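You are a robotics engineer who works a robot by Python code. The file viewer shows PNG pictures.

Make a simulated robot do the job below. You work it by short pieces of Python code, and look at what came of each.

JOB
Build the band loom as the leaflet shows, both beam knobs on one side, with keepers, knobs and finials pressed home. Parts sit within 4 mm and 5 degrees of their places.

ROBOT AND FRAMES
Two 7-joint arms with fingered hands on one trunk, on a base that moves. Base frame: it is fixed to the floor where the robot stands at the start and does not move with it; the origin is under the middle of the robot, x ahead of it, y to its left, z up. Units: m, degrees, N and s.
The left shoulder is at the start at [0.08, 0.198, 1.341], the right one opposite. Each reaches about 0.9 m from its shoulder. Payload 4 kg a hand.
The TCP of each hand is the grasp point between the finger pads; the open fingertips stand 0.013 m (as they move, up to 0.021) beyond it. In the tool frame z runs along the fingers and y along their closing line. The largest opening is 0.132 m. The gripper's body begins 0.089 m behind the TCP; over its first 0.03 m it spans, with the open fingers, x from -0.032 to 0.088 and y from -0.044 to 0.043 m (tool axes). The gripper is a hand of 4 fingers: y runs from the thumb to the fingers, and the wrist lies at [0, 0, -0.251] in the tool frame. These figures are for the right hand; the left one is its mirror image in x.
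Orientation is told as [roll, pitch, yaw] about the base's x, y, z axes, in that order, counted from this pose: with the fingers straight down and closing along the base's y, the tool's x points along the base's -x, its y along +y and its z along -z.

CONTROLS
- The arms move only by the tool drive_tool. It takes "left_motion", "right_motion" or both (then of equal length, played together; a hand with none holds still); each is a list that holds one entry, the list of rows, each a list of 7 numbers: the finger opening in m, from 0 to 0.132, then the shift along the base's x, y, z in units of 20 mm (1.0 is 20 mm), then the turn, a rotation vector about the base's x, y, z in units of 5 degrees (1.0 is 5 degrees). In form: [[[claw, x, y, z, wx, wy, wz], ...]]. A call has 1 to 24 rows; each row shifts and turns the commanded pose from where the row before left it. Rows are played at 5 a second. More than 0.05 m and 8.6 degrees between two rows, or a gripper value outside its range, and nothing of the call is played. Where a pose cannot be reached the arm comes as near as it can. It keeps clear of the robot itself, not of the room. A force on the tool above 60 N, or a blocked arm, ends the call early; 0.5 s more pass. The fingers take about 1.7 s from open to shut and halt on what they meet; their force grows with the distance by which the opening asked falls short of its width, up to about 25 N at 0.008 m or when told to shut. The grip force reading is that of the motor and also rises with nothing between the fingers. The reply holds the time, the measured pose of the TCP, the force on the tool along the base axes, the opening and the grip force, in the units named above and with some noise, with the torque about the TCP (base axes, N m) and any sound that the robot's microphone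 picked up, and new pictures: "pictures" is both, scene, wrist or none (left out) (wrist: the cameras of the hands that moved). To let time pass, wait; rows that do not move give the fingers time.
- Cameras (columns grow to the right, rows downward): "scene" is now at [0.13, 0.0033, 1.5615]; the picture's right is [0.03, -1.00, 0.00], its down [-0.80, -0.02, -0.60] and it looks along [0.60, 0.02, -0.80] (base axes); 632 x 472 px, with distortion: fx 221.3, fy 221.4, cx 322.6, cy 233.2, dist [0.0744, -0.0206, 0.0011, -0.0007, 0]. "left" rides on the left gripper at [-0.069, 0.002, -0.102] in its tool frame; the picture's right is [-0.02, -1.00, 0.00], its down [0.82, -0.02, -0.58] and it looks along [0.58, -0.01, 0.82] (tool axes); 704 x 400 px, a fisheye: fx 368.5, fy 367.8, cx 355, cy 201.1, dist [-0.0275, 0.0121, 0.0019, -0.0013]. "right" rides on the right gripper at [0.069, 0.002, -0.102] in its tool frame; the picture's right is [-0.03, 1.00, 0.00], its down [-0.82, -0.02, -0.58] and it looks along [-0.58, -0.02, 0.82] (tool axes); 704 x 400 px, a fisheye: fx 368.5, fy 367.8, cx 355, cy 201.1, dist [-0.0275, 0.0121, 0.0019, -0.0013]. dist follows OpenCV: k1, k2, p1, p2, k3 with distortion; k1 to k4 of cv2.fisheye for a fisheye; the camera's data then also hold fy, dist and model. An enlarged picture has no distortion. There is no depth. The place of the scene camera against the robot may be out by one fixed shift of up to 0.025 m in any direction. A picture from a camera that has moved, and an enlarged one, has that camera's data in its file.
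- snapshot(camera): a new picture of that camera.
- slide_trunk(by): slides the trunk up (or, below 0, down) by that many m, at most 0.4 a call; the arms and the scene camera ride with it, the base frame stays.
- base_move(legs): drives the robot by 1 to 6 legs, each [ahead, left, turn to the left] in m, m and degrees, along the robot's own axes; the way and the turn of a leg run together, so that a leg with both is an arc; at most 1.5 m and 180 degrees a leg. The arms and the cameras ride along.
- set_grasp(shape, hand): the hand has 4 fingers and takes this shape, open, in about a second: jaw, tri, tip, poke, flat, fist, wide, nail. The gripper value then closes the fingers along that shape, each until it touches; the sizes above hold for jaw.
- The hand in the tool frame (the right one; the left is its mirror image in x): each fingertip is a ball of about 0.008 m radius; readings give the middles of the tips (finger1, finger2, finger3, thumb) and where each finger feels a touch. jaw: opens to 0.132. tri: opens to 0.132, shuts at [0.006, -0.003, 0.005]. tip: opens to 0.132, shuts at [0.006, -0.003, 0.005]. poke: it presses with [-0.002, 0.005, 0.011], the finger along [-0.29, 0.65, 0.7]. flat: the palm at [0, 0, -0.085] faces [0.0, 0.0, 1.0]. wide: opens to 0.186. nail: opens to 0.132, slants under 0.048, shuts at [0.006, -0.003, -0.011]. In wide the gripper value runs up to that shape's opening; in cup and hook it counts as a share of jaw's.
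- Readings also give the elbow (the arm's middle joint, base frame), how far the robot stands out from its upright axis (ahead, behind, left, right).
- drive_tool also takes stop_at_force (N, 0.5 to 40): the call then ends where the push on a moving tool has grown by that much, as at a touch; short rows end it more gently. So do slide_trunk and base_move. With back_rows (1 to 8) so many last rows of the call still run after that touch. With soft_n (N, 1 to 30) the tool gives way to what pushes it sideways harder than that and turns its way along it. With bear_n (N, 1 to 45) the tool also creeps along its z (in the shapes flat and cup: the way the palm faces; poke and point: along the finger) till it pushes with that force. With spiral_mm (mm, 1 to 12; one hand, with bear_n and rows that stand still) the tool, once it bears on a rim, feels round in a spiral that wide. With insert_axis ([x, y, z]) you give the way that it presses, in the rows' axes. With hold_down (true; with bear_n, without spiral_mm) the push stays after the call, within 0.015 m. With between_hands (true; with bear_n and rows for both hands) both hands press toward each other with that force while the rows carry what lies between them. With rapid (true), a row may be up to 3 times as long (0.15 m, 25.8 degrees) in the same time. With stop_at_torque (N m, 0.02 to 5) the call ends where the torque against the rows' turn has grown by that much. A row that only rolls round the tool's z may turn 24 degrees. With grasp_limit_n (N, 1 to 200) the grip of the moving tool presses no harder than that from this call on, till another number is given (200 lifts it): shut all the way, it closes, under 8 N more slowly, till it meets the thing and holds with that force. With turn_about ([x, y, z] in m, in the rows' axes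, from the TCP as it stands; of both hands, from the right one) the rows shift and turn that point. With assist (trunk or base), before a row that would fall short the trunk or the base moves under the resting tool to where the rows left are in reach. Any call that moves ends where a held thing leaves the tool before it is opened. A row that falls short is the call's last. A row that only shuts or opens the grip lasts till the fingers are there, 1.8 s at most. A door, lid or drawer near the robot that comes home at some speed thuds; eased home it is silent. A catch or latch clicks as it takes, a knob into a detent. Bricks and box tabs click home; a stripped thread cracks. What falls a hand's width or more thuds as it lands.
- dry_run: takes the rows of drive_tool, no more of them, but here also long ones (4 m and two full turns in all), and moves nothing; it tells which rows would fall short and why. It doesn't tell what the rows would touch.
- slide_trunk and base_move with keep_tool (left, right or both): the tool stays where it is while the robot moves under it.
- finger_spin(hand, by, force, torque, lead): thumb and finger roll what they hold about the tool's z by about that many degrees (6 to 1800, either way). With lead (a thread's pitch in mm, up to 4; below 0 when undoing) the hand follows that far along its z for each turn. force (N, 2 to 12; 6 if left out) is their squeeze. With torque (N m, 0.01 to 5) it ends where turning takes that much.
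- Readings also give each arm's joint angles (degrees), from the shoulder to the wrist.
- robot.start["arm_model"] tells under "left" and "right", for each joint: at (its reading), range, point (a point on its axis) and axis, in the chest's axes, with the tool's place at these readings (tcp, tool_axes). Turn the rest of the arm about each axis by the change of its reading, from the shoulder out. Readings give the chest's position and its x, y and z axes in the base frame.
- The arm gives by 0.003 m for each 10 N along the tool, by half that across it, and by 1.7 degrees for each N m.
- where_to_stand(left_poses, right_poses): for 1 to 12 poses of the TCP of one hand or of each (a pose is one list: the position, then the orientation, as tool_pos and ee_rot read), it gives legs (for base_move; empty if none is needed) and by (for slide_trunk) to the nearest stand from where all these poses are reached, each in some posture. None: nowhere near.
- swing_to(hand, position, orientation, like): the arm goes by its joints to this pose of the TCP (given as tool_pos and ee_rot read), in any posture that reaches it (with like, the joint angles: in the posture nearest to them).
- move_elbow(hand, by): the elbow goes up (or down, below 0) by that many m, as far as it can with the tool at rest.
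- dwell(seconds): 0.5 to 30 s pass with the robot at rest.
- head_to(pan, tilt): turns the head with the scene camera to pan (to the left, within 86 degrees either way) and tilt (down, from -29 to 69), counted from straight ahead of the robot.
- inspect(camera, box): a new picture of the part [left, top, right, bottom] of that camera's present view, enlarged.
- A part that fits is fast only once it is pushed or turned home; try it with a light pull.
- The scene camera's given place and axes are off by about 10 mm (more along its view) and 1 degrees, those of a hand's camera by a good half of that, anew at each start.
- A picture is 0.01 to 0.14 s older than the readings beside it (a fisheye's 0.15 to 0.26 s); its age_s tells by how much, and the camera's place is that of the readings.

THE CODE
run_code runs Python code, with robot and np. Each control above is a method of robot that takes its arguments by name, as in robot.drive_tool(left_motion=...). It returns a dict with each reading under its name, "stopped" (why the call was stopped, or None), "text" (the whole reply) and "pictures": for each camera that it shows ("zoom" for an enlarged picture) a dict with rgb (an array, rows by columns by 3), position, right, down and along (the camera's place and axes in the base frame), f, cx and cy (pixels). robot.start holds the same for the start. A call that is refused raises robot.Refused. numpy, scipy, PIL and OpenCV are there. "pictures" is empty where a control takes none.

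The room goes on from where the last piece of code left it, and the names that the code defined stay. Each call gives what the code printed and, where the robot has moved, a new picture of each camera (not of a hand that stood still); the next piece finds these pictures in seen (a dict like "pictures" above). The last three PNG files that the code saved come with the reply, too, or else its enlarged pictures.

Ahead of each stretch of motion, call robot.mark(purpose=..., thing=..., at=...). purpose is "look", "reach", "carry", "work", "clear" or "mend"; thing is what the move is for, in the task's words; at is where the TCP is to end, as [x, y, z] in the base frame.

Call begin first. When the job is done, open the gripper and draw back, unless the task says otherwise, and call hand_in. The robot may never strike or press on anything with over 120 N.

Request:
begin()

```text
The code runs in /workdir/runs/start0.
time_s: 0.0
left_tool_pos: [0.417, 0.3415, 0.9863]
left_ee_rot: [0.1, 0.0, 0.0]
left_force: [-0.2, 0.0, -0.6]
left_ft_torque: [0.02, 0.03, 0.03]
left_gripper_width: 0.1317
left_grip_force: 0.0
left_shape: jaw
left_fingertips: [[-0.0183, 0.0742, 0.0046], [0.018, 0.0735, 0.0058], [0.0174, -0.0735, 0.0052], [-0.019, -0.0743, 0.005]]
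left_joint angles: [23.1, -33.3, 93.3, 53.9, 62.4, -150.8, 129.3]
left_elbow: [0.1465, 0.2264, 1.1475]
right_tool_pos: [0.3153, -0.0326, 0.9869]
right_ee_rot: [0.0, 0.2, 0.0]
right_force: [-0.3, 0.1, -0.1]
right_ft_torque: [0.0, 0.01, 0.0]
right_gripper_width: 0.1318
right_grip_force: 0.1
right_shape: jaw
right_fingertips: [[0.0184, 0.0739, 0.0046], [-0.0179, 0.0745, 0.0049], [-0.0175, -0.0736, 0.0054], [0.0177, -0.0744, 0.0059]]
right_joint angles: [-35.0, -51.5, 90.0, 79.5, 105.8, 163.9, 50.8]
right_elbow: [0.0811, -0.1975, 1.1251]
trunk travel left (down, up): [-0.75, 0.09]
robot x, y, heading: [-0.0, 0.004, 0.3]
stands out: [0.512, 0.275, 0.425, 0.354]
chest position: [0.0013, 0.001, 1.3425]
chest axes: [[1.0, 0.0, -0.0011], [0.0, 1.0, -0.0005], [0.0011, 0.0005, 1.0]]
head pan, tilt: [1.5, 53.0]
at 0 s; pictures: scene, right, left
```

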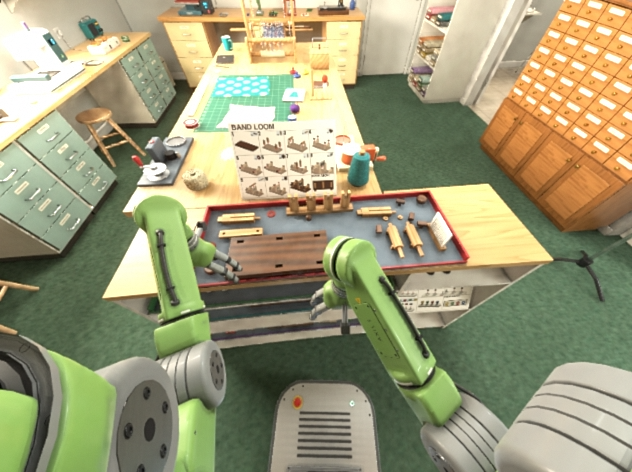

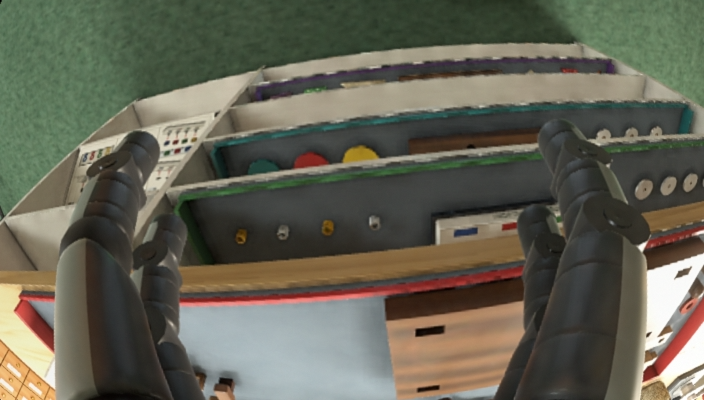

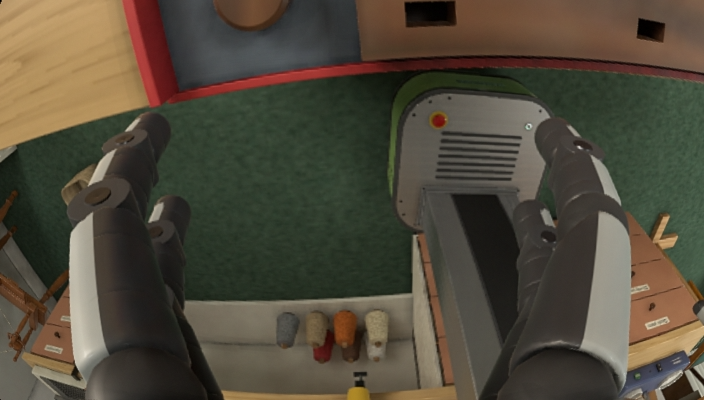

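```python
from PIL import Image
import cv2, json
def save(p,name):
    Image.fromarray(p['rgb']).save(name)
r=robot.inspect(camera='scene',box=[225,115,345,205])
print(r['text']); z=r['pictures']['zoom']; print(z['rgb'].shape, {k:v for k,v in z.items() if k!='rgb'})
save(z,'leaf.png')
r=robot.inspect(camera='scene',box=[190,180,350,300]); save(r['pictures']['zoom'],'t1.png')
r=robot.inspect(camera='scene',box=[330,175,480,285]); save(r['pictures']['zoom'],'t2.png')
print(robot.start.keys())
print(robot.start['arm_model'])
```

```text
5.33 times; it has an f, cx and cy of its own
(472, 632, 3) {'position': array([0.13  , 0.0033, 1.5615]), 'right': array([ 2.580e-02, -9.997e-01,  5.000e-04]), 'down': array([-0.7991, -0.0209, -0.6009]), 'along': array([ 0.6007,  0.0151, -0.7994]), 'f': 1179.9, 'cx': 512.4, 'cy': 619.8, 'age_s': 0.049}
dict_keys(['stopped', 'text', 'time_s', 'left_tool_pos', 'left_ee_rot', 'left_force', 'left_ft_torque', 'left_gripper_width', 'left_grip_force', 'left_shape', 'left_fingertips', 'left_joint angles', 'left_elbow', 'right_tool_pos', 'right_ee_rot', 'right_force', 'right_ft_torque', 'right_gripper_width', 'right_grip_force', 'right_shape', 'right_fingertips', 'right_joint angles', 'right_elbow', 'trunk travel left (down, up)', 'robot x, y, heading', 'stands out', 'chest position', 'chest axes', 'head pan, tilt', 'pictures', 'arm_model'])
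{'left': {'at': [23.11, -33.26, 93.33, 53.9, 62.44, -150.83, 129.33], 'range': [[-107.0, 107.0], [-66.0, 124.0], [-26.0, 95.0], [2.0, 147.0], [-164.0, 164.0], [-164.0, 164.0], [-172.0, 172.0]], 'point': [[0.0784, 0.1968, 0.1004], [0.0785, 0.1969, 0.0003], [-0.006, 0.1608, -0.1402], [0.1444, 0.225, -0.1926], [0.2399, 0.2658, -0.1857], [0.4142, 0.3401, -0.1012], [0.4144, 0.3403, -0.1712]], 'axis': [[-0.0011, -0.0005, 1.0], [0.3925, -0.9197, 0.0], [0.3925, -0.9197, 0.0], [0.3925, -0.9197, 0.0], [-0.8399, -0.3585, -0.4074], [-0.5505, -0.6705, 0.4973], [-0.0024, -0.0023, 1.0]], 'slides': [False, False, False, False, False, False, False], 'tcp': [0.4148, 0.3407, -0.3525], 'tool_axes': [[-1.0, 0.0008, -0.0024], [0.0008, 1.0, 0.0023], [0.0024, 0.0023, -1.0]]}, 'right': {'at': [-35.02, -51.52, 90.03, 79.52, 105.82, 163.86, 50.84], 'range': [[-107.0, 107.0], [-66.0, 124.0], [-26.0, 95.0], [2.0, 147.0], [-164.0, 164.0], [-164.0, 164.0], [-172.0, 172.0]], 'point': [[0.0784, -0.1982, 0.1002], [0.0785, -0.1982, 0.0001], [-0.029, -0.2736, -0.1045], [0.0798, -0.1973, -0.2133], [0.1643, -0.1382, -0.1991], [0.3141, -0.0331, -0.1014], [0.3142, -0.0331, -0.1714]], 'axis': [[0.0011, 0.0005, -1.0], [0.5739, -0.8189, 0.0002], [0.5739, -0.8189, 0.0002], [0.5739, -0.8189, 0.0002], [0.7223, 0.5063, 0.4711], [0.5473, 0.6717, -0.4993], [0.0011, 0.0004, -1.0]], 'slides': [False, False, False, False, False, False, False], 'tcp': [0.3144, -0.033, -0.3527], 'tool_axes': [[-1.0, 0.0, -0.0011], [0.0, 1.0, 0.0004], [0.0011, 0.0004, -1.0]]}}
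at 0 s; pictures: leaf.png, t1.png, t2.png
```

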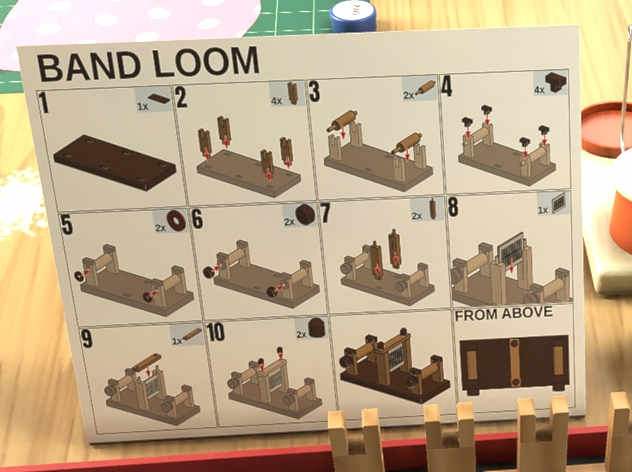

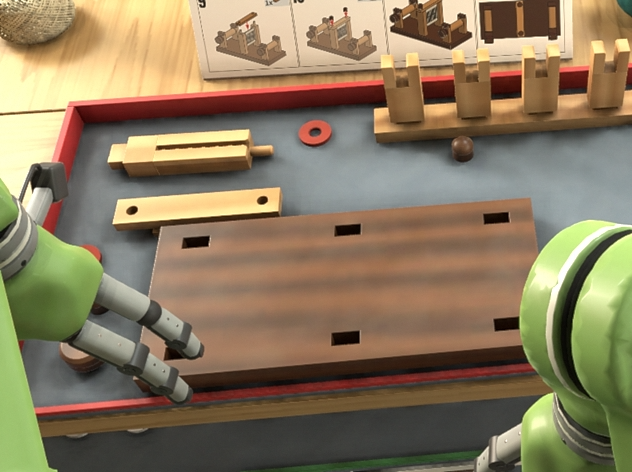

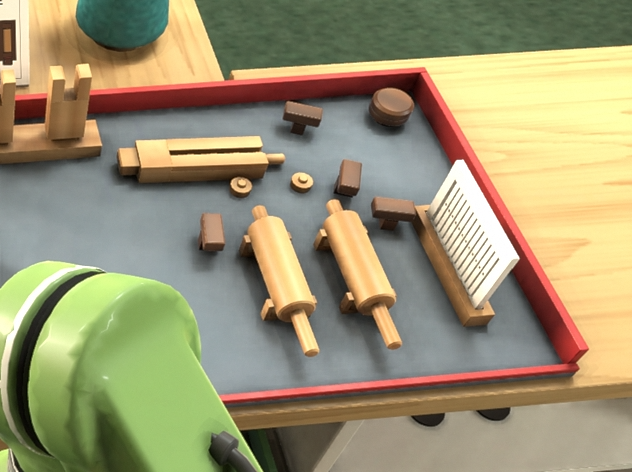

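```python
def zoom(cam,box,name=None):
    r=robot.inspect(camera=cam,box=box); p=r['pictures']['zoom']
    if name: save(p,name)
    return p
p=zoom('scene',[228,126,288,171],'a.png')
p=zoom('scene',[280,124,340,169],'b.png')
p=zoom('scene',[236,166,340,202],'c.png')
print(p['rgb'].shape)
```

```text
(472, 632, 3)
at 0 s; pictures: a.png, b.png, c.png
```

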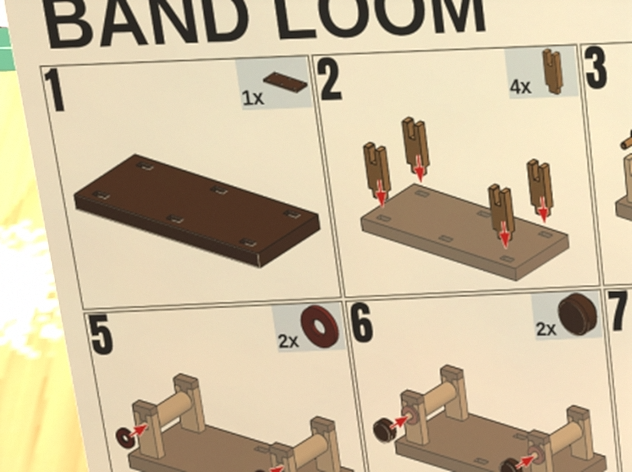

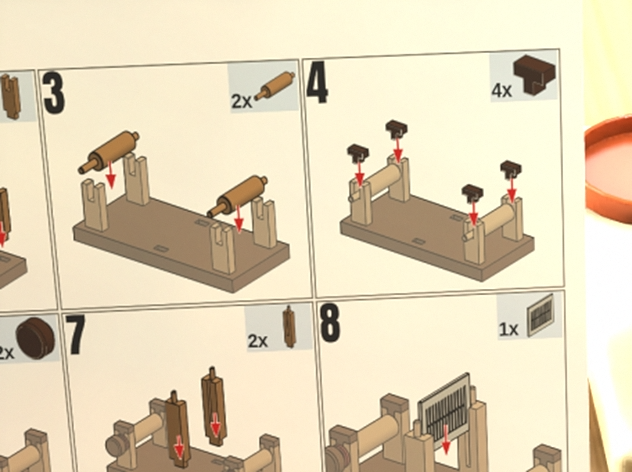

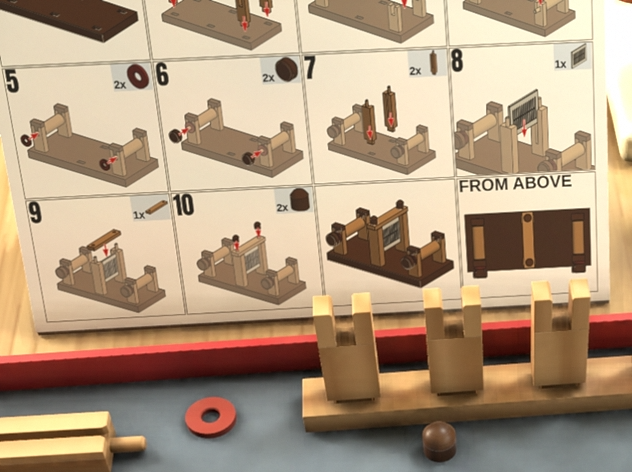

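```python
p=zoom('scene',[236,150,290,200],'a.png')
p=zoom('scene',[282,148,336,198],'b.png')
p=zoom('scene',[280,185,360,225],'c.png')
```

```text
at 0 s; pictures: a.png, b.png, c.png
```

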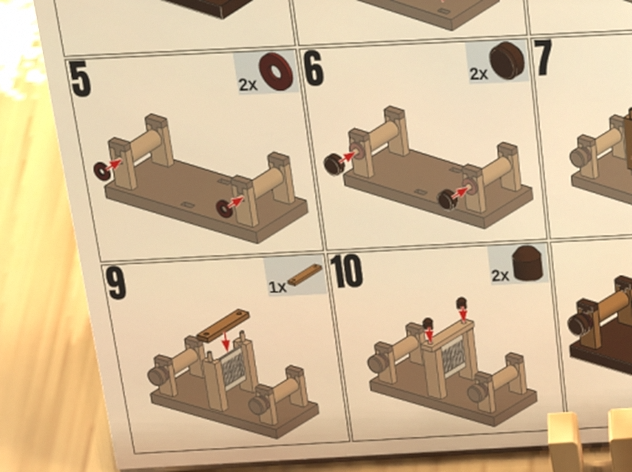

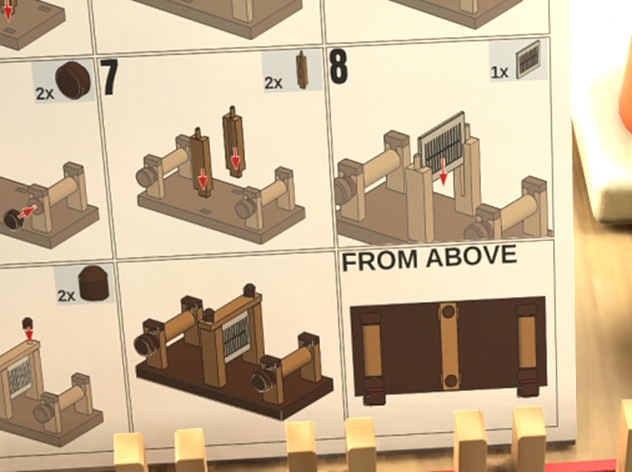

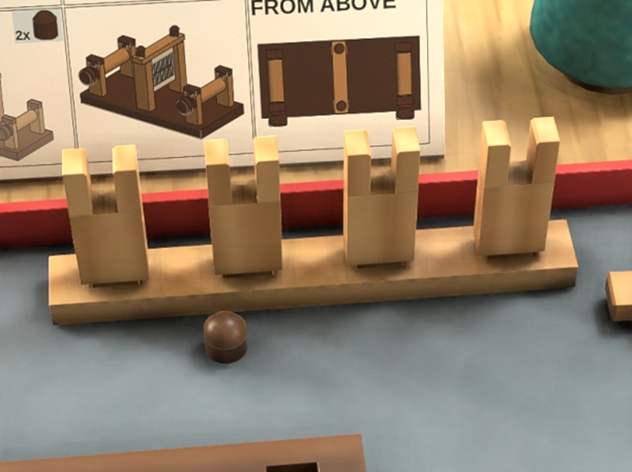

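```python
p=zoom('scene',[350,190,430,250],'a.png')
p=zoom('scene',[385,200,465,265],'b.png')
p=zoom('scene',[195,200,285,280],'c.png')
```

```text
at 0 s; pictures: a.png, b.png, c.png
```

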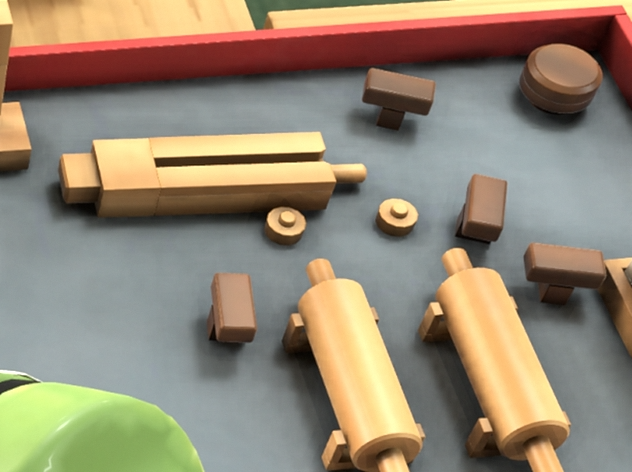

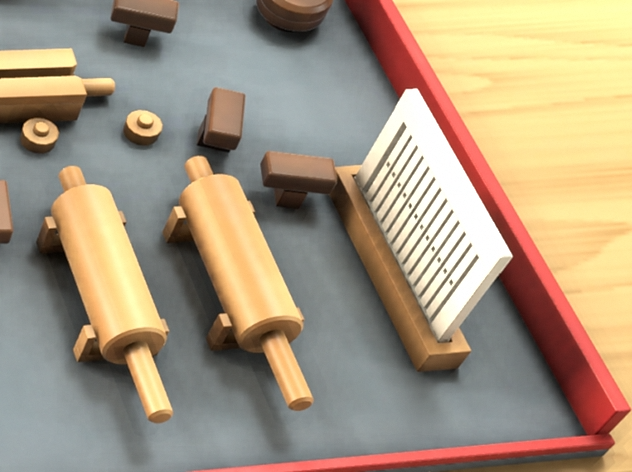

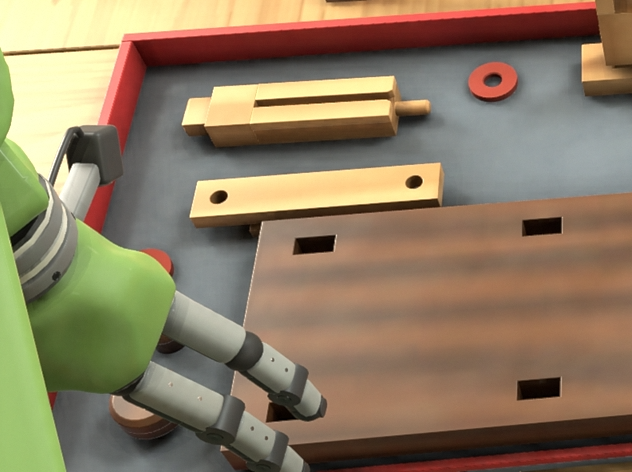

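```python
import pickle, os
from scipy.spatial.transform import Rotation as Rot
from scipy.optimize import least_squares
S=robot.start
for k,p in S['pictures'].items(): print(k,{a:b for a,b in p.items() if a!='rgb'})
r=robot.inspect(camera='left',box=[330,0,530,100]); print(r.keys()); save(r['pictures']['zoom'],'a.png'); print({a:b for a,b in r['pictures']['zoom'].items() if a!='rgb'}, r['pictures']['zoom']['rgb'].shape)
p=zoom('right',[360,260,560,400],'b.png')
p=zoom('left',[100,0,400,150],'c.png')
print(os.listdir('.'))
```

```text
scene {'position': array([0.13  , 0.0033, 1.5615]), 'right': array([ 2.580e-02, -9.997e-01,  5.000e-04]), 'down': array([-0.7991, -0.0209, -0.6009]), 'along': array([ 0.6007,  0.0151, -0.7994]), 'f': 221.3, 'cx': 322.6, 'cy': 233.2, 'fy': 221.4, 'dist': array([ 0.0744, -0.0206,  0.0011, -0.0007,  0.    ]), 'model': 'radial', 'age_s': 0.049}
right {'position': array([ 0.2466, -0.0291,  1.0894]), 'right': array([ 2.610e-02,  9.997e-01, -6.000e-04]), 'down': array([ 0.8163, -0.021 ,  0.5772]), 'along': array([ 0.577 , -0.0156, -0.8165]), 'f': 368.5, 'cx': 355.0, 'cy': 201.1, 'fy': 367.8, 'dist': array([-0.0275,  0.0121,  0.0019, -0.0013]), 'model': 'fisheye', 'age_s': 0.221}
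left {'position': array([0.4864, 0.3448, 1.0896]), 'right': array([ 0.0256, -0.9997, -0.0019]), 'down': array([-0.8169, -0.0221,  0.5764]), 'along': array([-0.5763, -0.0132, -0.8172]), 'f': 368.5, 'cx': 355.0, 'cy': 201.1, 'fy': 367.8, 'dist': array([-0.0275,  0.0121,  0.0019, -0.0013]), 'model': 'fisheye', 'age_s': 0.23}
dict_keys(['stopped', 'text', '2.87 times; it has an f, cx and cy of its own', 'pictures'])
{'position': array([0.4864, 0.3448, 1.0896]), 'right': array([ 0.0256, -0.9997, -0.0019]), 'down': array([-0.8169, -0.0221,  0.5764]), 'along': array([-0.5763, -0.0132, -0.8172]), 'f': 1056.8, 'cx': 80.6, 'cy': 860.1, 'age_s': 0.23} (704, 704, 3)
['now.json', '.link', 'leaf.png', '.new', 'a.png', '.mark', 'c.png', '.shown', 't2.png', 'printed.txt', 'pics', 't1.png', 'b.png']
at 0 s; pictures: a.png, b.png, c.png
```

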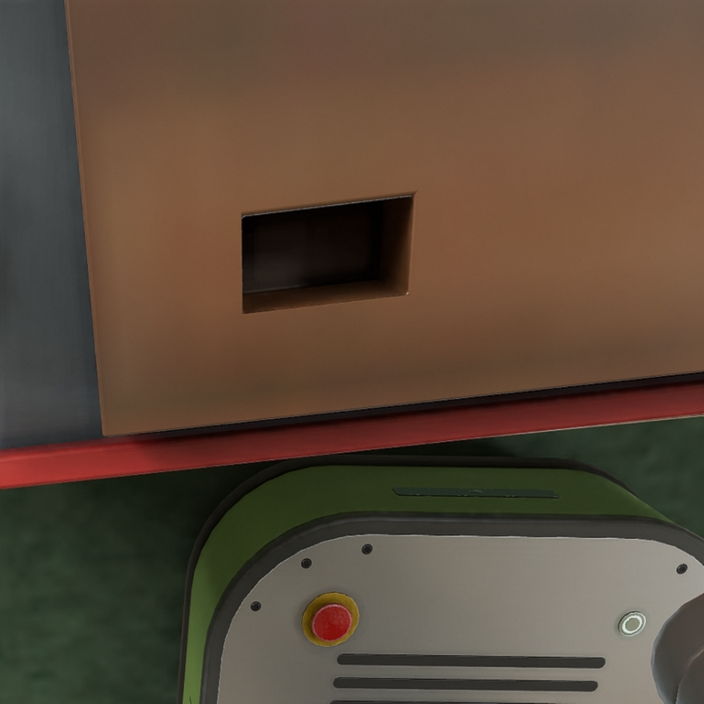

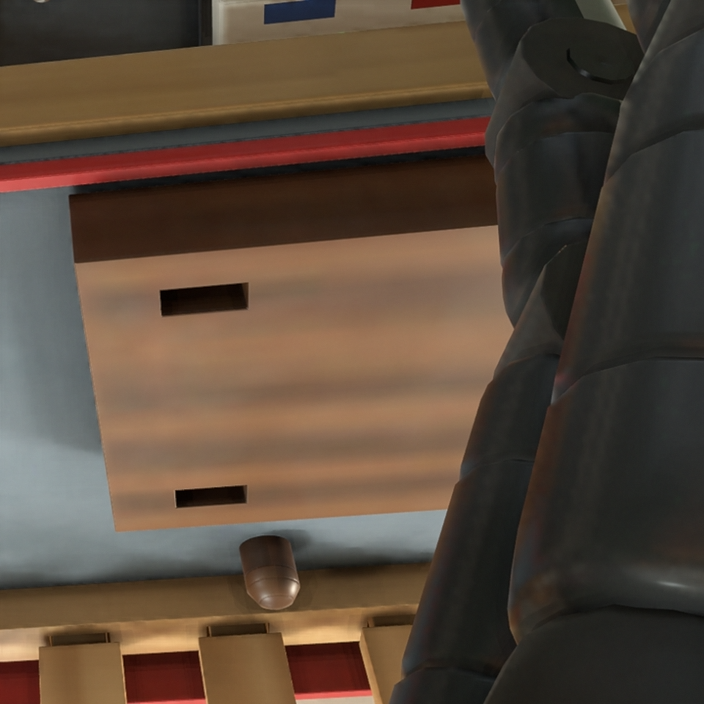

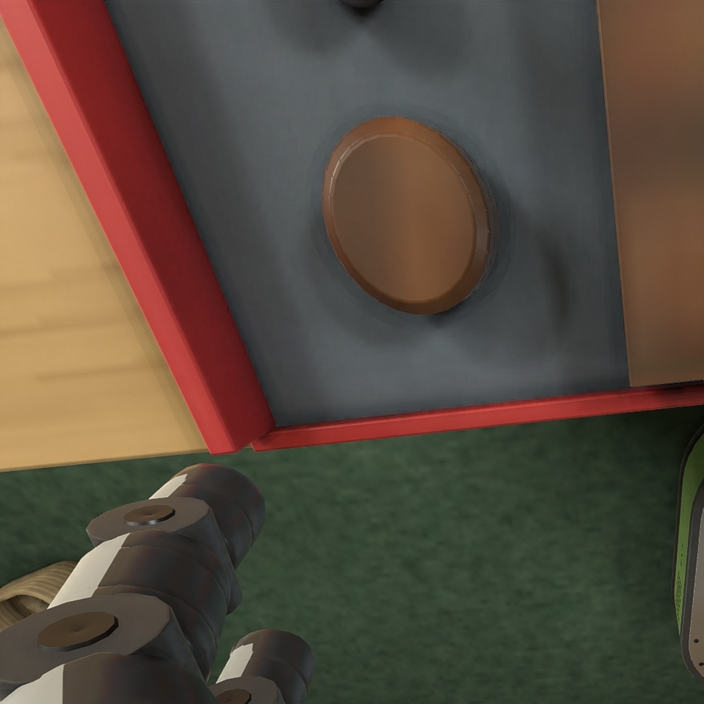

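```python
PICS={}
def keep(name,p,cam):
    q=dict(p); q['cam']=cam; PICS[name]=q; return q
def zk(name,cam,box,show=True):
    r=robot.inspect(camera=cam,box=box); p=keep(name,r['pictures']['zoom'],cam)
    if show: save(p,name+'.png')
    return p
CAL={'scene':np.zeros(6),'left':np.zeros(6),'right':np.zeros(6)}   # camera-frame translation, rotvec
def campose(p,cal=None):
    c=(cal or CAL)[p['cam']]
    R=np.stack([p['right'],p['down'],p['along']],1)
    u,s,vt=np.linalg.svd(R); R=u@vt
    return np.array(p['position'])+R@c[:3], R@Rot.from_rotvec(c[3:]).as_matrix()
def proj(p,X,cal=None):
    X=np.atleast_2d(np.array(X,float)); P,R=campose(p,cal); c=(X-P)@R
    m=p.get('model'); fx=p['f']; fy=p.get('fy',fx)
    if m=='fisheye':
        r=np.hypot(c[:,0],c[:,1]); th=np.arctan2(r,c[:,2]); k=p['dist']
        td=th*(1+k[0]*th**2+k[1]*th**4+k[2]*th**6+k[3]*th**8); s=td/np.maximum(r,1e-12)
        x,y=c[:,0]*s,c[:,1]*s
    else:
        x,y=c[:,0]/c[:,2],c[:,1]/c[:,2]
        if m=='radial':
            k1,k2,p1,p2,k3=p['dist']; r2=x*x+y*y; g=1+k1*r2+k2*r2**2+k3*r2**3
            x,y=x*g+2*p1*x*y+p2*(r2+2*x*x), y*g+p1*(r2+2*y*y)+2*p2*x*y
    return np.stack([fx*x+p['cx'],fy*y+p['cy']],1)
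def ray(p,uv,cal=None):
    P,R=campose(p,cal); m=p.get('model'); fx=p['f']; fy=p.get('fy',fx)
    K=np.array([[fx,0,p['cx']],[0,fy,p['cy']],[0,0,1.]]); a=np.array(uv,float).reshape(1,1,2)
    if m=='fisheye': n=cv2.fisheye.undistortPoints(a,K,np.array(p['dist'],float)).ravel()
    elif m=='radial': n=cv2.undistortPoints(a,K,np.array(p['dist'],float)).ravel()
    else: n=np.array([(uv[0]-p['cx'])/fx,(uv[1]-p['cy'])/fy])
    d=R@np.array([n[0],n[1],1.]); return P,d/np.linalg.norm(d)
def onz(p,uv,z,cal=None):
    if isinstance(p,str): p=PICS[p]
    P,d=ray(p,uv,cal); return P+d*(z-P[2])/d[2]
def tri(*obs):
    A=np.zeros((3,3)); b=np.zeros(3); rs=[]
    for p,uv in obs:
        if isinstance(p,str): p=PICS[p]
        P,d=ray(p,uv); M=np.eye(3)-np.outer(d,d); A+=M; b+=M@P; rs.append((P,M))
    X=np.linalg.solve(A,b); return X,[round(1000*np.linalg.norm(M@(X-P)),1) for P,M in rs]
np.set_printoptions(precision=4,suppress=True,linewidth=150)
zk('L0a','left',[330,0,530,100],False); zk('R0a','right',[360,260,560,400],False); zk('L0b','left',[100,0,400,150],False)
zk('S0a','scene',[205,210,305,285]); zk('S0b','scene',[260,195,360,270]); zk('L0c','left',[560,0,704,80])
for k,p in S['pictures'].items(): keep(k+'0',p,k)
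```

```text
at 0 s; pictures: S0a.png, S0b.png, L0c.png
```

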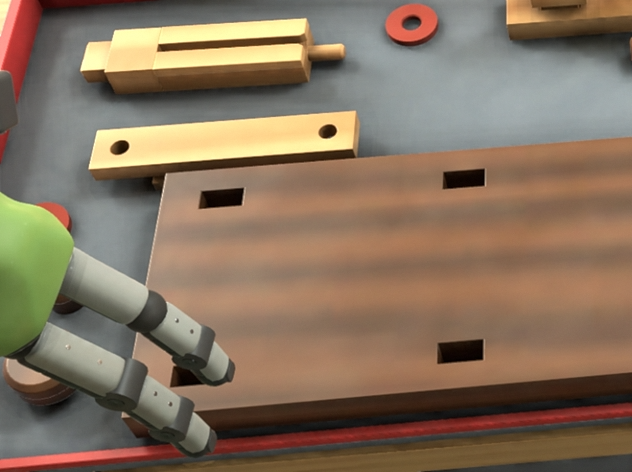

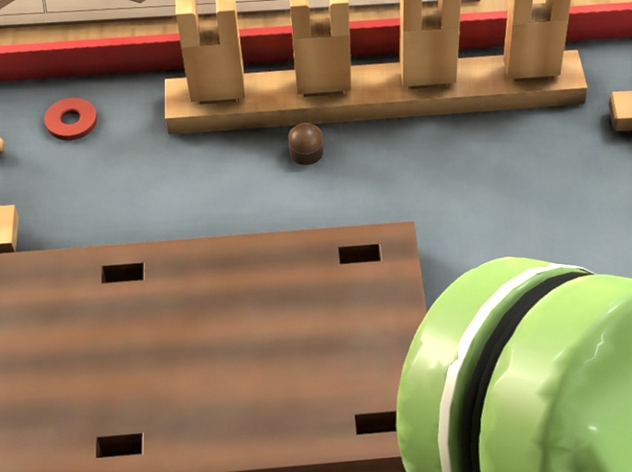

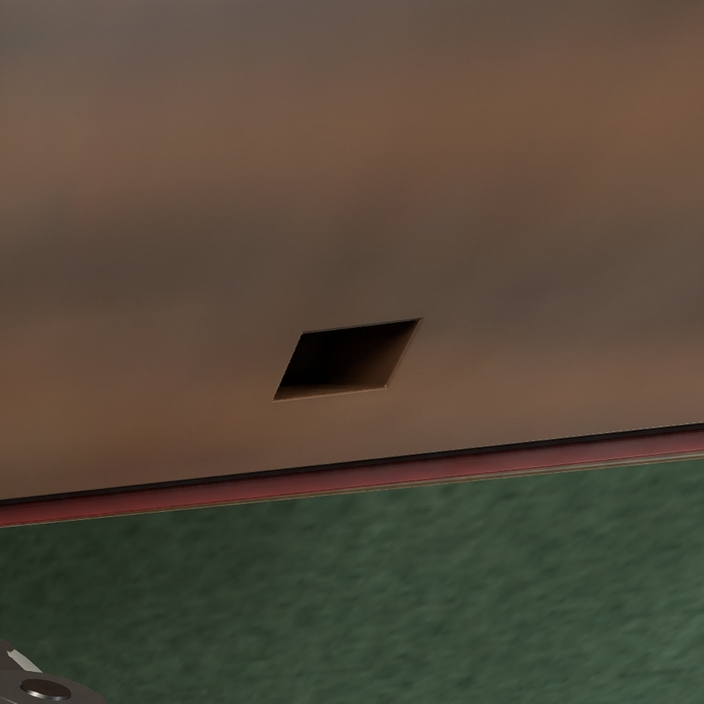

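```python
print('NMa',tri(('L0c',(302,332)),('S0a',(439,342))))
print('NMc',tri(('L0c',(387,388)),('S0a',(484,360))))
print('NLa',tri(('L0a',(242,214)),('S0a',(174,366))))
print('FRa',tri(('R0a',(246,502)),('S0b',(338,247))))
print('FRc',tri(('R0a',(175,490)),('S0b',(381,261))))
print('NRa',tri(('R0a',(248,308)),('S0b',(355,414))))
print('corner FR',tri(('R0a',(115,531)),('S0b',(414,222))))
for z in (0.87,0.88,0.89,0.90):
    print(z)
    print(' L NL',[onz('L0a',u,z)[:2] for u in [(242,214),(415,192),(409,294),(243,313),(103,436)]])
    print(' L NM',[onz('L0c',u,z)[:2] for u in [(302,332),(423,318),(387,388),(274,401)]])
    print(' R NR',[onz('R0a',u,z)[:2] for u in [(248,308),(162,316),(160,290),(248,282),(74,263)]])
    print(' R FR',[onz('R0a',u,z)[:2] for u in [(246,502),(176,508),(175,490),(246,485),(115,531)]])
    print(' S NM',[onz('S0a',u,z)[:2] for u in [(439,342),(484,339),(484,360),(437,363)]])
    print(' S FM',[onz('S0a',u,z)[:2] for u in [(443,171),(485,169),(485,186),(443,189)]])
    print(' S FL',[onz('S0a',u,z)[:2] for u in [(201,191),(244,188),(243,205),(198,209),(165,173)]])
    print(' S FR',[onz('S0b',u,z)[:2] for u in [(338,247),(380,244),(381,261),(339,264),(414,222)]])
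```

```text
NMa (array([0.4936, 0.1717, 0.898 ]), [np.float64(0.3), np.float64(0.3)])
NMc (array([0.4828, 0.1455, 0.9   ]), [np.float64(0.7), np.float64(0.7)])
NLa (array([0.4766, 0.3162, 0.8901]), [np.float64(3.8), np.float64(3.8)])
FRa (array([0.6003, 0.0477, 0.9281]), [np.float64(0.8), np.float64(0.8)])
FRc (array([0.5911, 0.0232, 0.9283]), [np.float64(0.8), np.float64(0.8)])
NRa (array([0.4928, 0.0344, 0.9272]), [np.float64(1.7), np.float64(1.7)])
corner FR (array([0.6192, 0.005 , 0.9284]), [np.float64(0.6), np.float64(0.6)])
0.87
 L NL [array([0.4727, 0.3162]), array([0.4768, 0.2862]), array([0.4609, 0.284 ]), array([0.457 , 0.3142]), array([0.4345, 0.3395])]
 L NM [array([0.4949, 0.1462]), array([0.4988, 0.1155]), array([0.4829, 0.1133]), array([0.4789, 0.1434])]
 R NR [array([0.5784, 0.0588]), array([0.5826, 0.0274]), array([0.5665, 0.0255]), array([0.5626, 0.0568]), array([ 0.5499, -0.006 ])]
 R FR [array([0.7272, 0.0764]), array([0.7321, 0.0451]), array([0.7152, 0.0432]), array([0.7115, 0.0744]), array([0.7541, 0.0182])]
 S NM [array([0.5087, 0.1788]), array([0.5112, 0.154 ]), array([0.498 , 0.1522]), array([0.4955, 0.1779])]
 S FM [array([0.6264, 0.1945]), array([0.6285, 0.1691]), array([0.6158, 0.1674]), array([0.613 , 0.1925])]
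 S FL [array([0.6077, 0.3382]), array([0.6106, 0.3128]), array([0.5982, 0.3104]), array([0.5946, 0.3366]), array([0.6204, 0.3635])]
 S FR [array([0.6438, 0.051 ]), array([0.6468, 0.0252]), array([0.6338, 0.0242]), array([0.6309, 0.0497]), array([0.6645, 0.0045])]
0.88
 L NL [array([0.4733, 0.3175]), array([0.4772, 0.2888]), array([0.4621, 0.2867]), array([0.4583, 0.3156]), array([0.4368, 0.3397])]
 L NM [array([0.4945, 0.1552]), array([0.4982, 0.126 ]), array([0.483 , 0.1239]), array([0.4793, 0.1526])]
 R NR [array([0.5632, 0.0548]), array([0.5673, 0.0249]), array([0.5519, 0.023 ]), array([0.5482, 0.0529]), array([ 0.5361, -0.0071])]
 R FR [array([0.7053, 0.0716]), array([0.71  , 0.0417]), array([0.6939, 0.0399]), array([0.6903, 0.0697]), array([0.731 , 0.0161])]
 S NM [array([0.5032, 0.1763]), array([0.5057, 0.1518]), array([0.4927, 0.15  ]), array([0.4902, 0.1754])]
 S FM [array([0.6192, 0.1917]), array([0.6213, 0.1667]), array([0.6088, 0.165 ]), array([0.606 , 0.1897])]
 S FL [array([0.6008, 0.3333]), array([0.6036, 0.3083]), array([0.5914, 0.306 ]), array([0.5879, 0.3318]), array([0.6133, 0.3583])]
 S FR [array([0.6364, 0.0503]), array([0.6393, 0.0249]), array([0.6265, 0.0239]), array([0.6236, 0.0491]), array([0.6568, 0.0045])]
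0.89
 L NL [array([0.474 , 0.3188]), array([0.4777, 0.2915]), array([0.4632, 0.2895]), array([0.4597, 0.317 ]), array([0.4392, 0.3399])]
 L NM [array([0.4941, 0.1643]), array([0.4976, 0.1364]), array([0.4832, 0.1344]), array([0.4796, 0.1618])]
 R NR [array([0.5481, 0.0507]), array([0.5519, 0.0223]), array([0.5374, 0.0205]), array([0.5338, 0.049 ]), array([ 0.5223, -0.0081])]
 R FR [array([0.6834, 0.0668]), array([0.6879, 0.0383]), array([0.6725, 0.0366]), array([0.6691, 0.065 ]), array([0.7078, 0.0139])]
 S NM [array([0.4977, 0.1738]), array([0.5002, 0.1496]), array([0.4874, 0.1479]), array([0.4849, 0.1729])]
 S FM [array([0.612, 0.189]), array([0.6141, 0.1643]), array([0.6018, 0.1627]), array([0.599, 0.187])]
 S FL [array([0.5939, 0.3285]), array([0.5967, 0.3038]), array([0.5846, 0.3015]), array([0.5811, 0.327 ]), array([0.6062, 0.3531])]
 S FR [array([0.6289, 0.0496]), array([0.6318, 0.0245]), array([0.6192, 0.0236]), array([0.6164, 0.0484]), array([0.649 , 0.0045])]
0.9
 L NL [array([0.4746, 0.3201]), array([0.4781, 0.2942]), array([0.4644, 0.2923]), array([0.461 , 0.3184]), array([0.4416, 0.3402])]
 L NM [array([0.4938, 0.1733]), array([0.4971, 0.1469]), array([0.4833, 0.145 ]), array([0.48  , 0.1709])]
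 R NR [array([0.533 , 0.0467]), array([0.5366, 0.0197]), array([0.5228, 0.018 ]), array([0.5194, 0.045 ]), array([ 0.5085, -0.0092])]
 R FR [array([0.6615, 0.062 ]), array([0.6657, 0.0349]), array([0.6512, 0.0333]), array([0.6479, 0.0603]), array([0.6847, 0.0118])]
 S NM [array([0.4922, 0.1712]), array([0.4947, 0.1474]), array([0.4821, 0.1457]), array([0.4797, 0.1704])]
 S FM [array([0.6048, 0.1862]), array([0.6069, 0.1619]), array([0.5948, 0.1603]), array([0.592 , 0.1843])]
 S FL [array([0.587 , 0.3236]), array([0.5897, 0.2993]), array([0.5779, 0.2971]), array([0.5744, 0.3222]), array([0.5991, 0.3479])]
 S FR [array([0.6215, 0.0489]), array([0.6244, 0.0242]), array([0.612 , 0.0233]), array([0.6091, 0.0477]), array([0.6413, 0.0044])]
at 0 s; pictures: none, as the robot has not moved
```

```python
from PIL import ImageDraw
R0=np.diag([-1.,1,-1])
def rpy2R(e): return Rot.from_euler('xyz',e,degrees=True).as_matrix()@R0
def R2rpy(R): return Rot.from_matrix(R@R0.T).as_euler('xyz',degrees=True)
def pose(r,h): return np.array(r[h+'_tool_pos']), rpy2R(r[h+'_ee_rot'])
def tipsW(r,h):
    P,R=pose(r,h); return P+np.array(r[h+'_fingertips'])@R.T
def sphere_outline(p,C,rad,n=40):
    P,_=campose(p); d=C-P; L=np.linalg.norm(d); d/=L
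    a=np.cross(d,[0.3,0.5,0.8]); a/=np.linalg.norm(a); b=np.cross(d,a)
    t=np.linspace(0,2*np.pi,n); rr=rad*np.sqrt(1-(rad/L)**2)
    return C-d*rad*rad/L+rr*(np.outer(np.cos(t),a)+np.outer(np.sin(t),b))
def overlay(p,polys,name,scale=1,crop=None,col=(0,255,255),gain=1.0,grid=0):
    if isinstance(p,str): p=PICS[p]
    rgb=p['rgb']
    if gain!=1.0: rgb=(255*(rgb/255.)**(1/gain)).astype(np.uint8)
    x0,y0,x1,y1=crop or (0,0,rgb.shape[1],rgb.shape[0])
    im=Image.fromarray(rgb).crop((x0,y0,x1,y1)).resize((int((x1-x0)*scale),int((y1-y0)*scale)),Image.BICUBIC); d=ImageDraw.Draw(im)
    T=lambda u:((u[0]-x0+.5)*scale-.5,(u[1]-y0+.5)*scale-.5)
    P,R=campose(p)
    for L in polys:
        L=np.atleast_2d(L)
        if ((L-P)@R[:,2]).min()<0.005: continue
        uv=proj(p,L)
        if len(uv)==1:
            x,y=T(uv[0]); d.line([x-4,y,x+4,y],fill=col); d.line([x,y-4,x,y+4],fill=col)
        else: d.line([T(u) for u in uv],fill=col)
    if grid:
        for gx in range((x0//grid+1)*grid,x1,grid):
            x,_=T((gx,0)); d.line([x,0,x,6],fill=(255,255,0)); d.text((x+2,6),str(gx),fill=(255,255,0))
        for gy in range((y0//grid+1)*grid,y1,grid):
            _,y=T((0,gy)); d.line([0,y,6,y],fill=(255,255,0)); d.text((8,y-5),str(gy),fill=(255,255,0))
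    if name: im.save(name)
    return im
def montage(ims,name,cols=2):
    w=max(i.width for i in ims); h=max(i.height for i in ims); n=len(ims); M=Image.new('RGB',(w*cols,h*((n+cols-1)//cols)))
    for k,i in enumerate(ims): M.paste(i,((k%cols)*w,(k//cols)*h))
    M.save(name)
ims=[]
for h in ('left','right'):
    for nm,box in (('A',[85,105,215,265]),('B',[495,105,625,265])):
        p=zk(h+'tip'+nm,h,box,False)
        ims.append(overlay(p,[sphere_outline(p,c,0.008) for c in tipsW(S,h)],None,gain=1.6))
montage(ims[:2],'a.png'); montage(ims[2:],'b.png')
p=zk('S0t','scene',[200,240,260,290],False); i1=overlay(p,[sphere_outline(p,c,0.008) for c in tipsW(S,'left')],None)
p=zk('S0u','scene',[295,285,360,340],False); i2=overlay(p,[sphere_outline(p,c,0.008) for c in tipsW(S,'right')],None)
montage([i1,i2],'c.png')
```

```text
at 0 s; pictures: a.png, b.png, c.png
```

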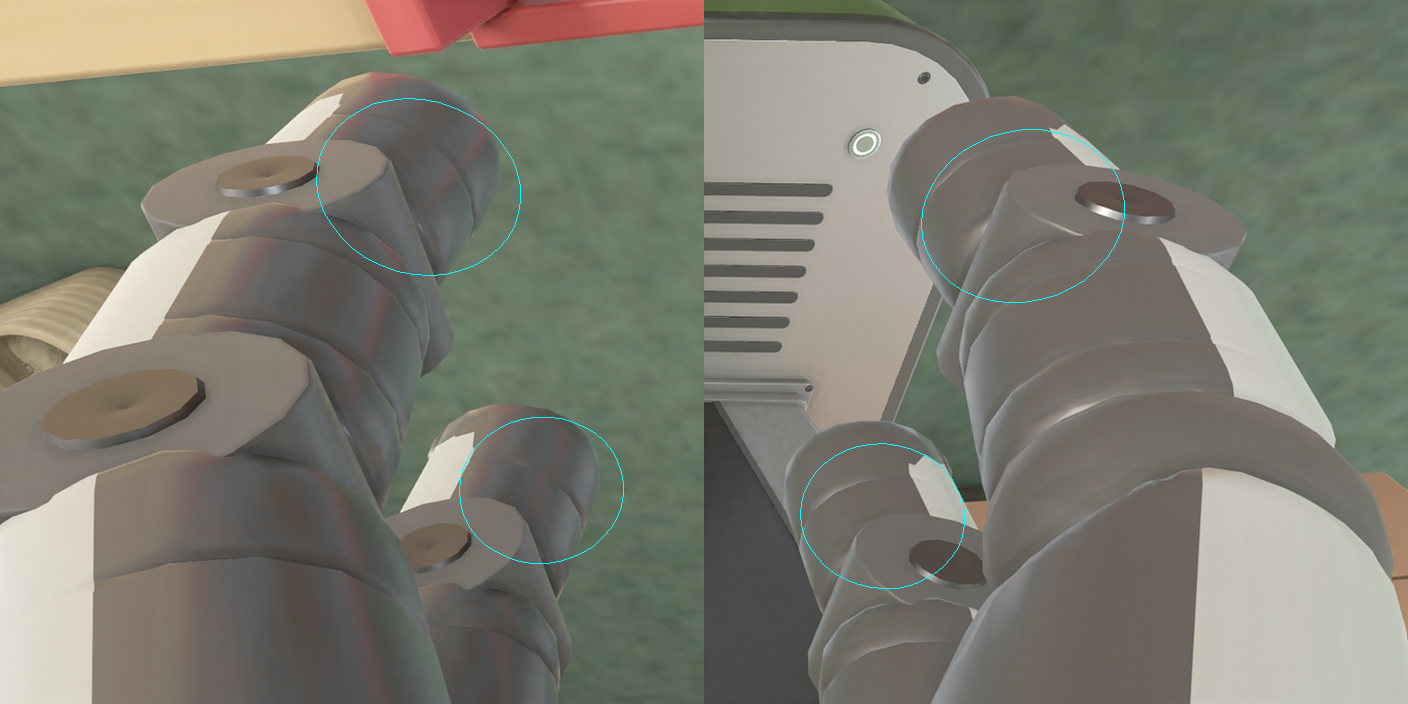

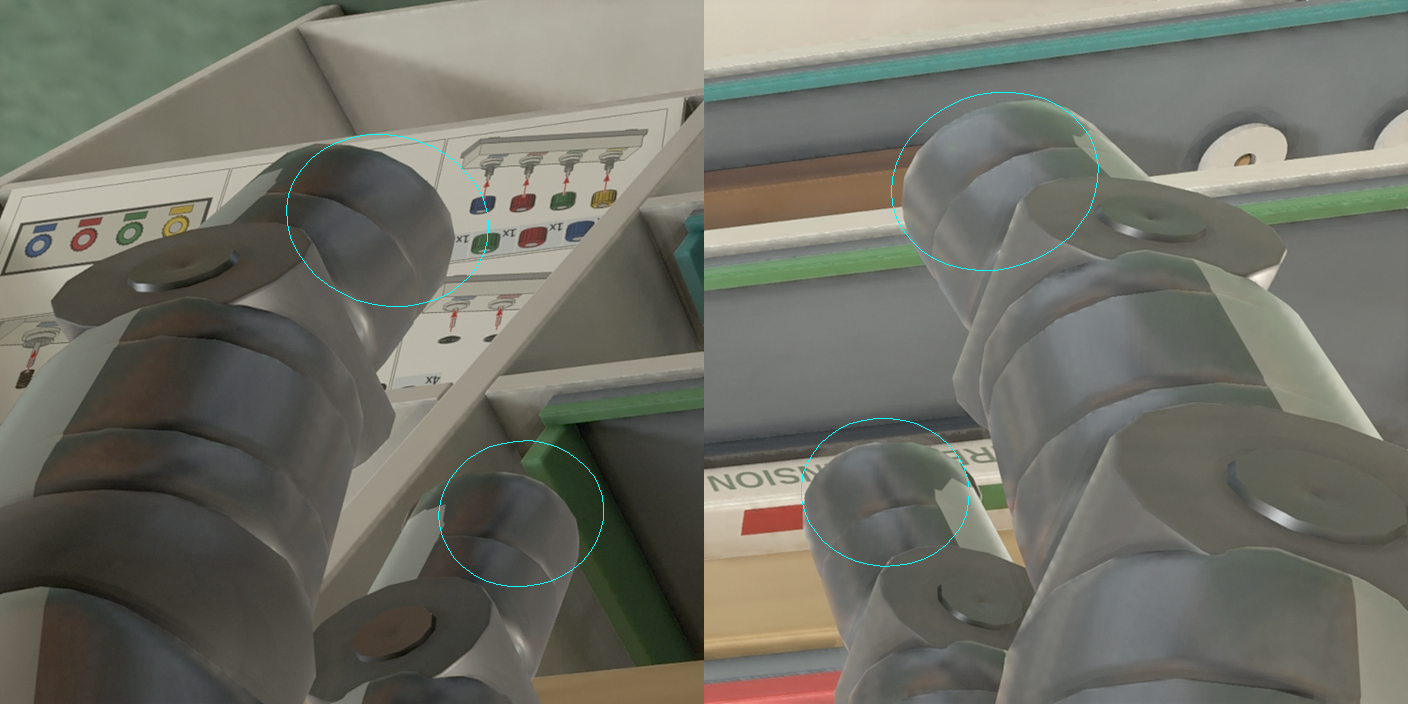

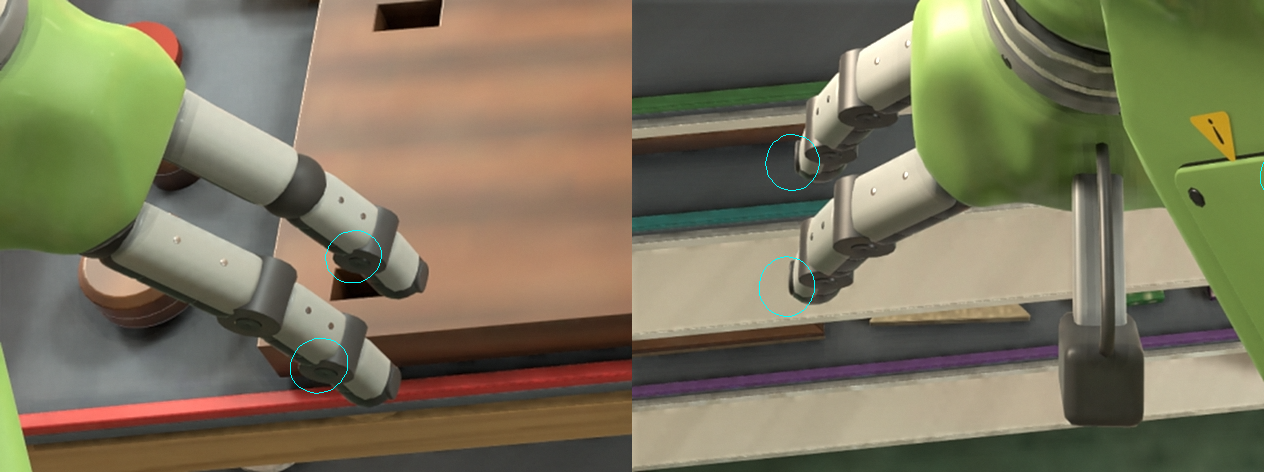

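```python
def Rz(a): return Rot.from_euler('z',a,degrees=True).as_matrix()
def Ry(a): return Rot.from_euler('y',a,degrees=True).as_matrix()
def Rx(a): return Rot.from_euler('x',a,degrees=True).as_matrix()
# board frame: u = away from robot (short axis), v = to the left (long axis), origin at top centre
def board_pt(b,name):
    cx,cy,cz,yaw,W,Lb,du,dv,mu,mv,dum=b
    if name[0]=='C': u=(1 if name[1]=='F' else -1)*W/2; v=(1 if name[2]=='L' else -1)*Lb/2
    else:
        u=(1 if name[0]=='F' else -1)*(dum if name[1]=='M' else du); v={'L':1,'M':0,'R':-1}[name[1]]*dv
        su,sv={'a':(1,1),'b':(1,-1),'c':(-1,-1),'d':(-1,1),'o':(0,0)}[name[2]]; u+=su*mu/2; v+=sv*mv/2
    return np.array([cx,cy,cz])+Rz(yaw)@np.array([u,v,0])
OBS=[]
def addq(pic,m,pts):
    for c,u in zip('abcd',pts):
        if u is not None: OBS.append((pic,m+c,u))
addq('L0a','NL',[(242,214),(415,192),(409,294),(243,313)]); OBS.append(('L0a','CNL',(103,436)))
addq('L0c','NM',[(302,332),(423,318),(387,388),(274,401)])
addq('R0a','NR',[(248,308),(162,316),(160,290),(248,282)]); addq('R0a','FR',[(246,502),(176,508),(175,490),(246,485)])
OBS+= [('R0a','CNR',(74,263)),('R0a','CFR',(115,531)),('S0a','CFL',(165,173)),('S0b','CFR',(414,222))]
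addq('S0a','FL',[(201,191),(244,188),(243,205),(198,209)]); addq('S0a','FM',[(443,171),(485,169),(485,186),(443,189)]); addq('S0a','NM',[(439,342),(484,339),(484,360),(437,363)])
addq('S0b','FM',[(102,265),(144,262),(143,280),(101,283)]); addq('S0b','FR',[(338,247),(380,244),(381,261),(339,264)]); addq('S0b','NM',[(97,436),(143,433),(142,454),(96,458)]); addq('S0b','NR',[(355,414),None,None,(356,434)])
TIPOBS=[('lefttipA',(-.018,.074),72,499),('lefttipA',(.018,.074),404,598),('lefttipB',(-.018,-.074),96,184),('lefttipB',(.018,-.074),420,80),
 ('righttipA',(.018,-.074),144,454),('righttipA',(-.018,-.074),472,579),('righttipB',(.018,.074),99,199),('righttipB',(-.018,.074),441,100)]
def tipres(cal,rad,dz):
    out=[]
    for pic,(x,y),top,side in TIPOBS:
        p=PICS[pic]; P,R=pose(S,p['cam']); uv=proj(p,sphere_outline(p,P+R@np.array([x,y,0.005+dz]),rad,200),cal)
        out+=[(uv[:,1].min()-top)/5,((uv[:,0].max() if pic[-1]=='A' else uv[:,0].min())-side)/5]
    for pic,h,(x,y),u in [('S0t','left',(-.018,-.074),(402,273)),('S0t','left',(.018,-.074),(372,382)),('S0u','right',(-.018,.074),(188,156)),('S0u','right',(.018,.074),(184,278))]:
        P,R=pose(S,h); out+=list((proj(PICS[pic],P+R@np.array([x,y,0.005+dz]),cal)[0]-u)/5)
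    return out
def unpack(x): return {'scene':x[0:6],'left':x[6:12],'right':x[12:18]},x[18:29],x[29],x[30]
def res(x):
    cal,b,rad,dz=unpack(x); out=[]
    for pic,n,u in OBS:
        p=PICS[pic]; out+=list((proj(p,board_pt(b,n),cal)[0]-u)/(1.0 if p['cam']=='scene' else 2.0))
    out+=tipres(cal,rad,dz)
    out+=list(cal['scene'][:3]/0.015)+list(cal['scene'][3:]/np.radians(0.8))
    for h in('left','right'): out+=list(cal[h][:3]/0.004)+list(cal[h][3:]/np.radians(0.45))
    out+=[(rad-0.008)/0.001,dz/0.001]
    return np.array(out)
x0=np.r_[np.zeros(18),[0.54,0.17,0.91,7,0.15,0.34,0.055,0.14,0.012,0.024,0.055],0.008,0]
s=least_squares(res,x0,x_scale=np.r_[np.ones(21)*.01,1,np.ones(9)*.01]); cal,B,rad,dz=unpack(s.x)
sd=np.sqrt(np.diag(np.linalg.inv(s.jac.T@s.jac)))
print(cal,B,rad,dz,2*s.cost,len(s.fun)); print(sd); print(np.round(s.fun,1))
```

```text
{'scene': array([-0.0124, -0.0041, -0.0226,  0.0026,  0.0095,  0.0044]), 'left': array([ 0.0027,  0.0026,  0.0011,  0.0019, -0.0027,  0.0098]), 'right': array([ 0.0006, -0.0019,  0.0049,  0.0053,  0.0013,  0.0009])} [0.5416 0.1731 0.9121 6.8231 0.1585 0.3503 0.0575 0.1401 0.0129 0.0247 0.0576] 0.008584048800339623 -0.000194612174166469 30.61692620937211 138
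[0.002  0.0053 0.0022 0.0074 0.0027 0.0022 0.0007 0.0011 0.0012 0.0064 0.0042 0.0027 0.0008 0.0009 0.0011 0.0032 0.0046 0.0028 0.0007 0.0005 0.0014
 0.1342 0.0009 0.0008 0.0004 0.0003 0.0002 0.0002 0.0003 0.0004 0.0009]
[-0.2 -0.1  0.2  0.4 -0.2 -0.  -0.1 -0.  -0.3 -0.5  0.8  0.4 -0.2  0.3 -0.2 -0.2 -0.1 -0.2 -0.1  0.6 -0.3  0.3 -0.3 -0.1 -0.   0.   0.3  0.   0.1
 -0.5 -0.1 -0.4  0.3 -0.5  0.1  0.4  0.1  0.3  0.3 -0.2 -0.1 -1.2  0.3 -0.2  0.4 -0.6 -1.   0.4  0.5 -0.1  0.1  0.6  0.2 -0.7  0.1 -0.1 -0.5  0.3
 -0.9  0.7  0.1 -0.3 -0.  -0.3  0.5  0.8 -0.3  0.6 -0.2  0.2  0.7 -0.1  0.2  0.2 -0.1  0.1 -0.9 -0.2  0.2  0.1  0.6  0.4 -0.2  0.5 -0.2 -0.5  0.6
 -0.5  0.2 -0.4 -0.7 -0.   0.3  0.6  0.4  0.1 -0.4 -0.   0.3  0.2 -0.5  0.1  0.2  0.3 -0.8 -0.5  0.6 -0.  -0.6  0.2 -1.1 -0.2 -0.7 -1.1  0.4  0.5
  0.2 -0.2 -0.8 -0.3 -1.5  0.2  0.7  0.3  0.7  0.6  0.3  0.2 -0.3  1.3  0.1 -0.5  1.2  0.7  0.2  0.1  0.6 -0.2]
at 0 s; pictures: none, as the robot has not moved
```

```python
CAL.update(cal)
def height_at(p,uv,xy):
    if isinstance(p,str): p=PICS[p]
    P,d=ray(p,uv); t=((np.array(xy[:2])-P[:2])@d[:2])/(d[:2]@d[:2]); X=P+t*d; return X[2], np.linalg.norm(X[:2]-xy[:2])
print('floor',height_at('R0a',(69,195),board_pt(B,'CNR')))
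p=zk('Sp1','scene',[283,186,323,222],False); overlay(p,[],'a.png',scale=2,grid=50)
p=zk('Sp2','scene',[318,184,358,216],False); overlay(p,[],'b.png',scale=2,grid=50)
p=zk('Rp1','right',[380,370,500,400],False); overlay(p,[],'c.png',scale=1.5,grid=50,gain=1.3)
```

```text
floor (np.float64(0.8883440623922025), np.float64(0.00021946101364854955))
at 0 s; pictures: a.png, b.png, c.png
```

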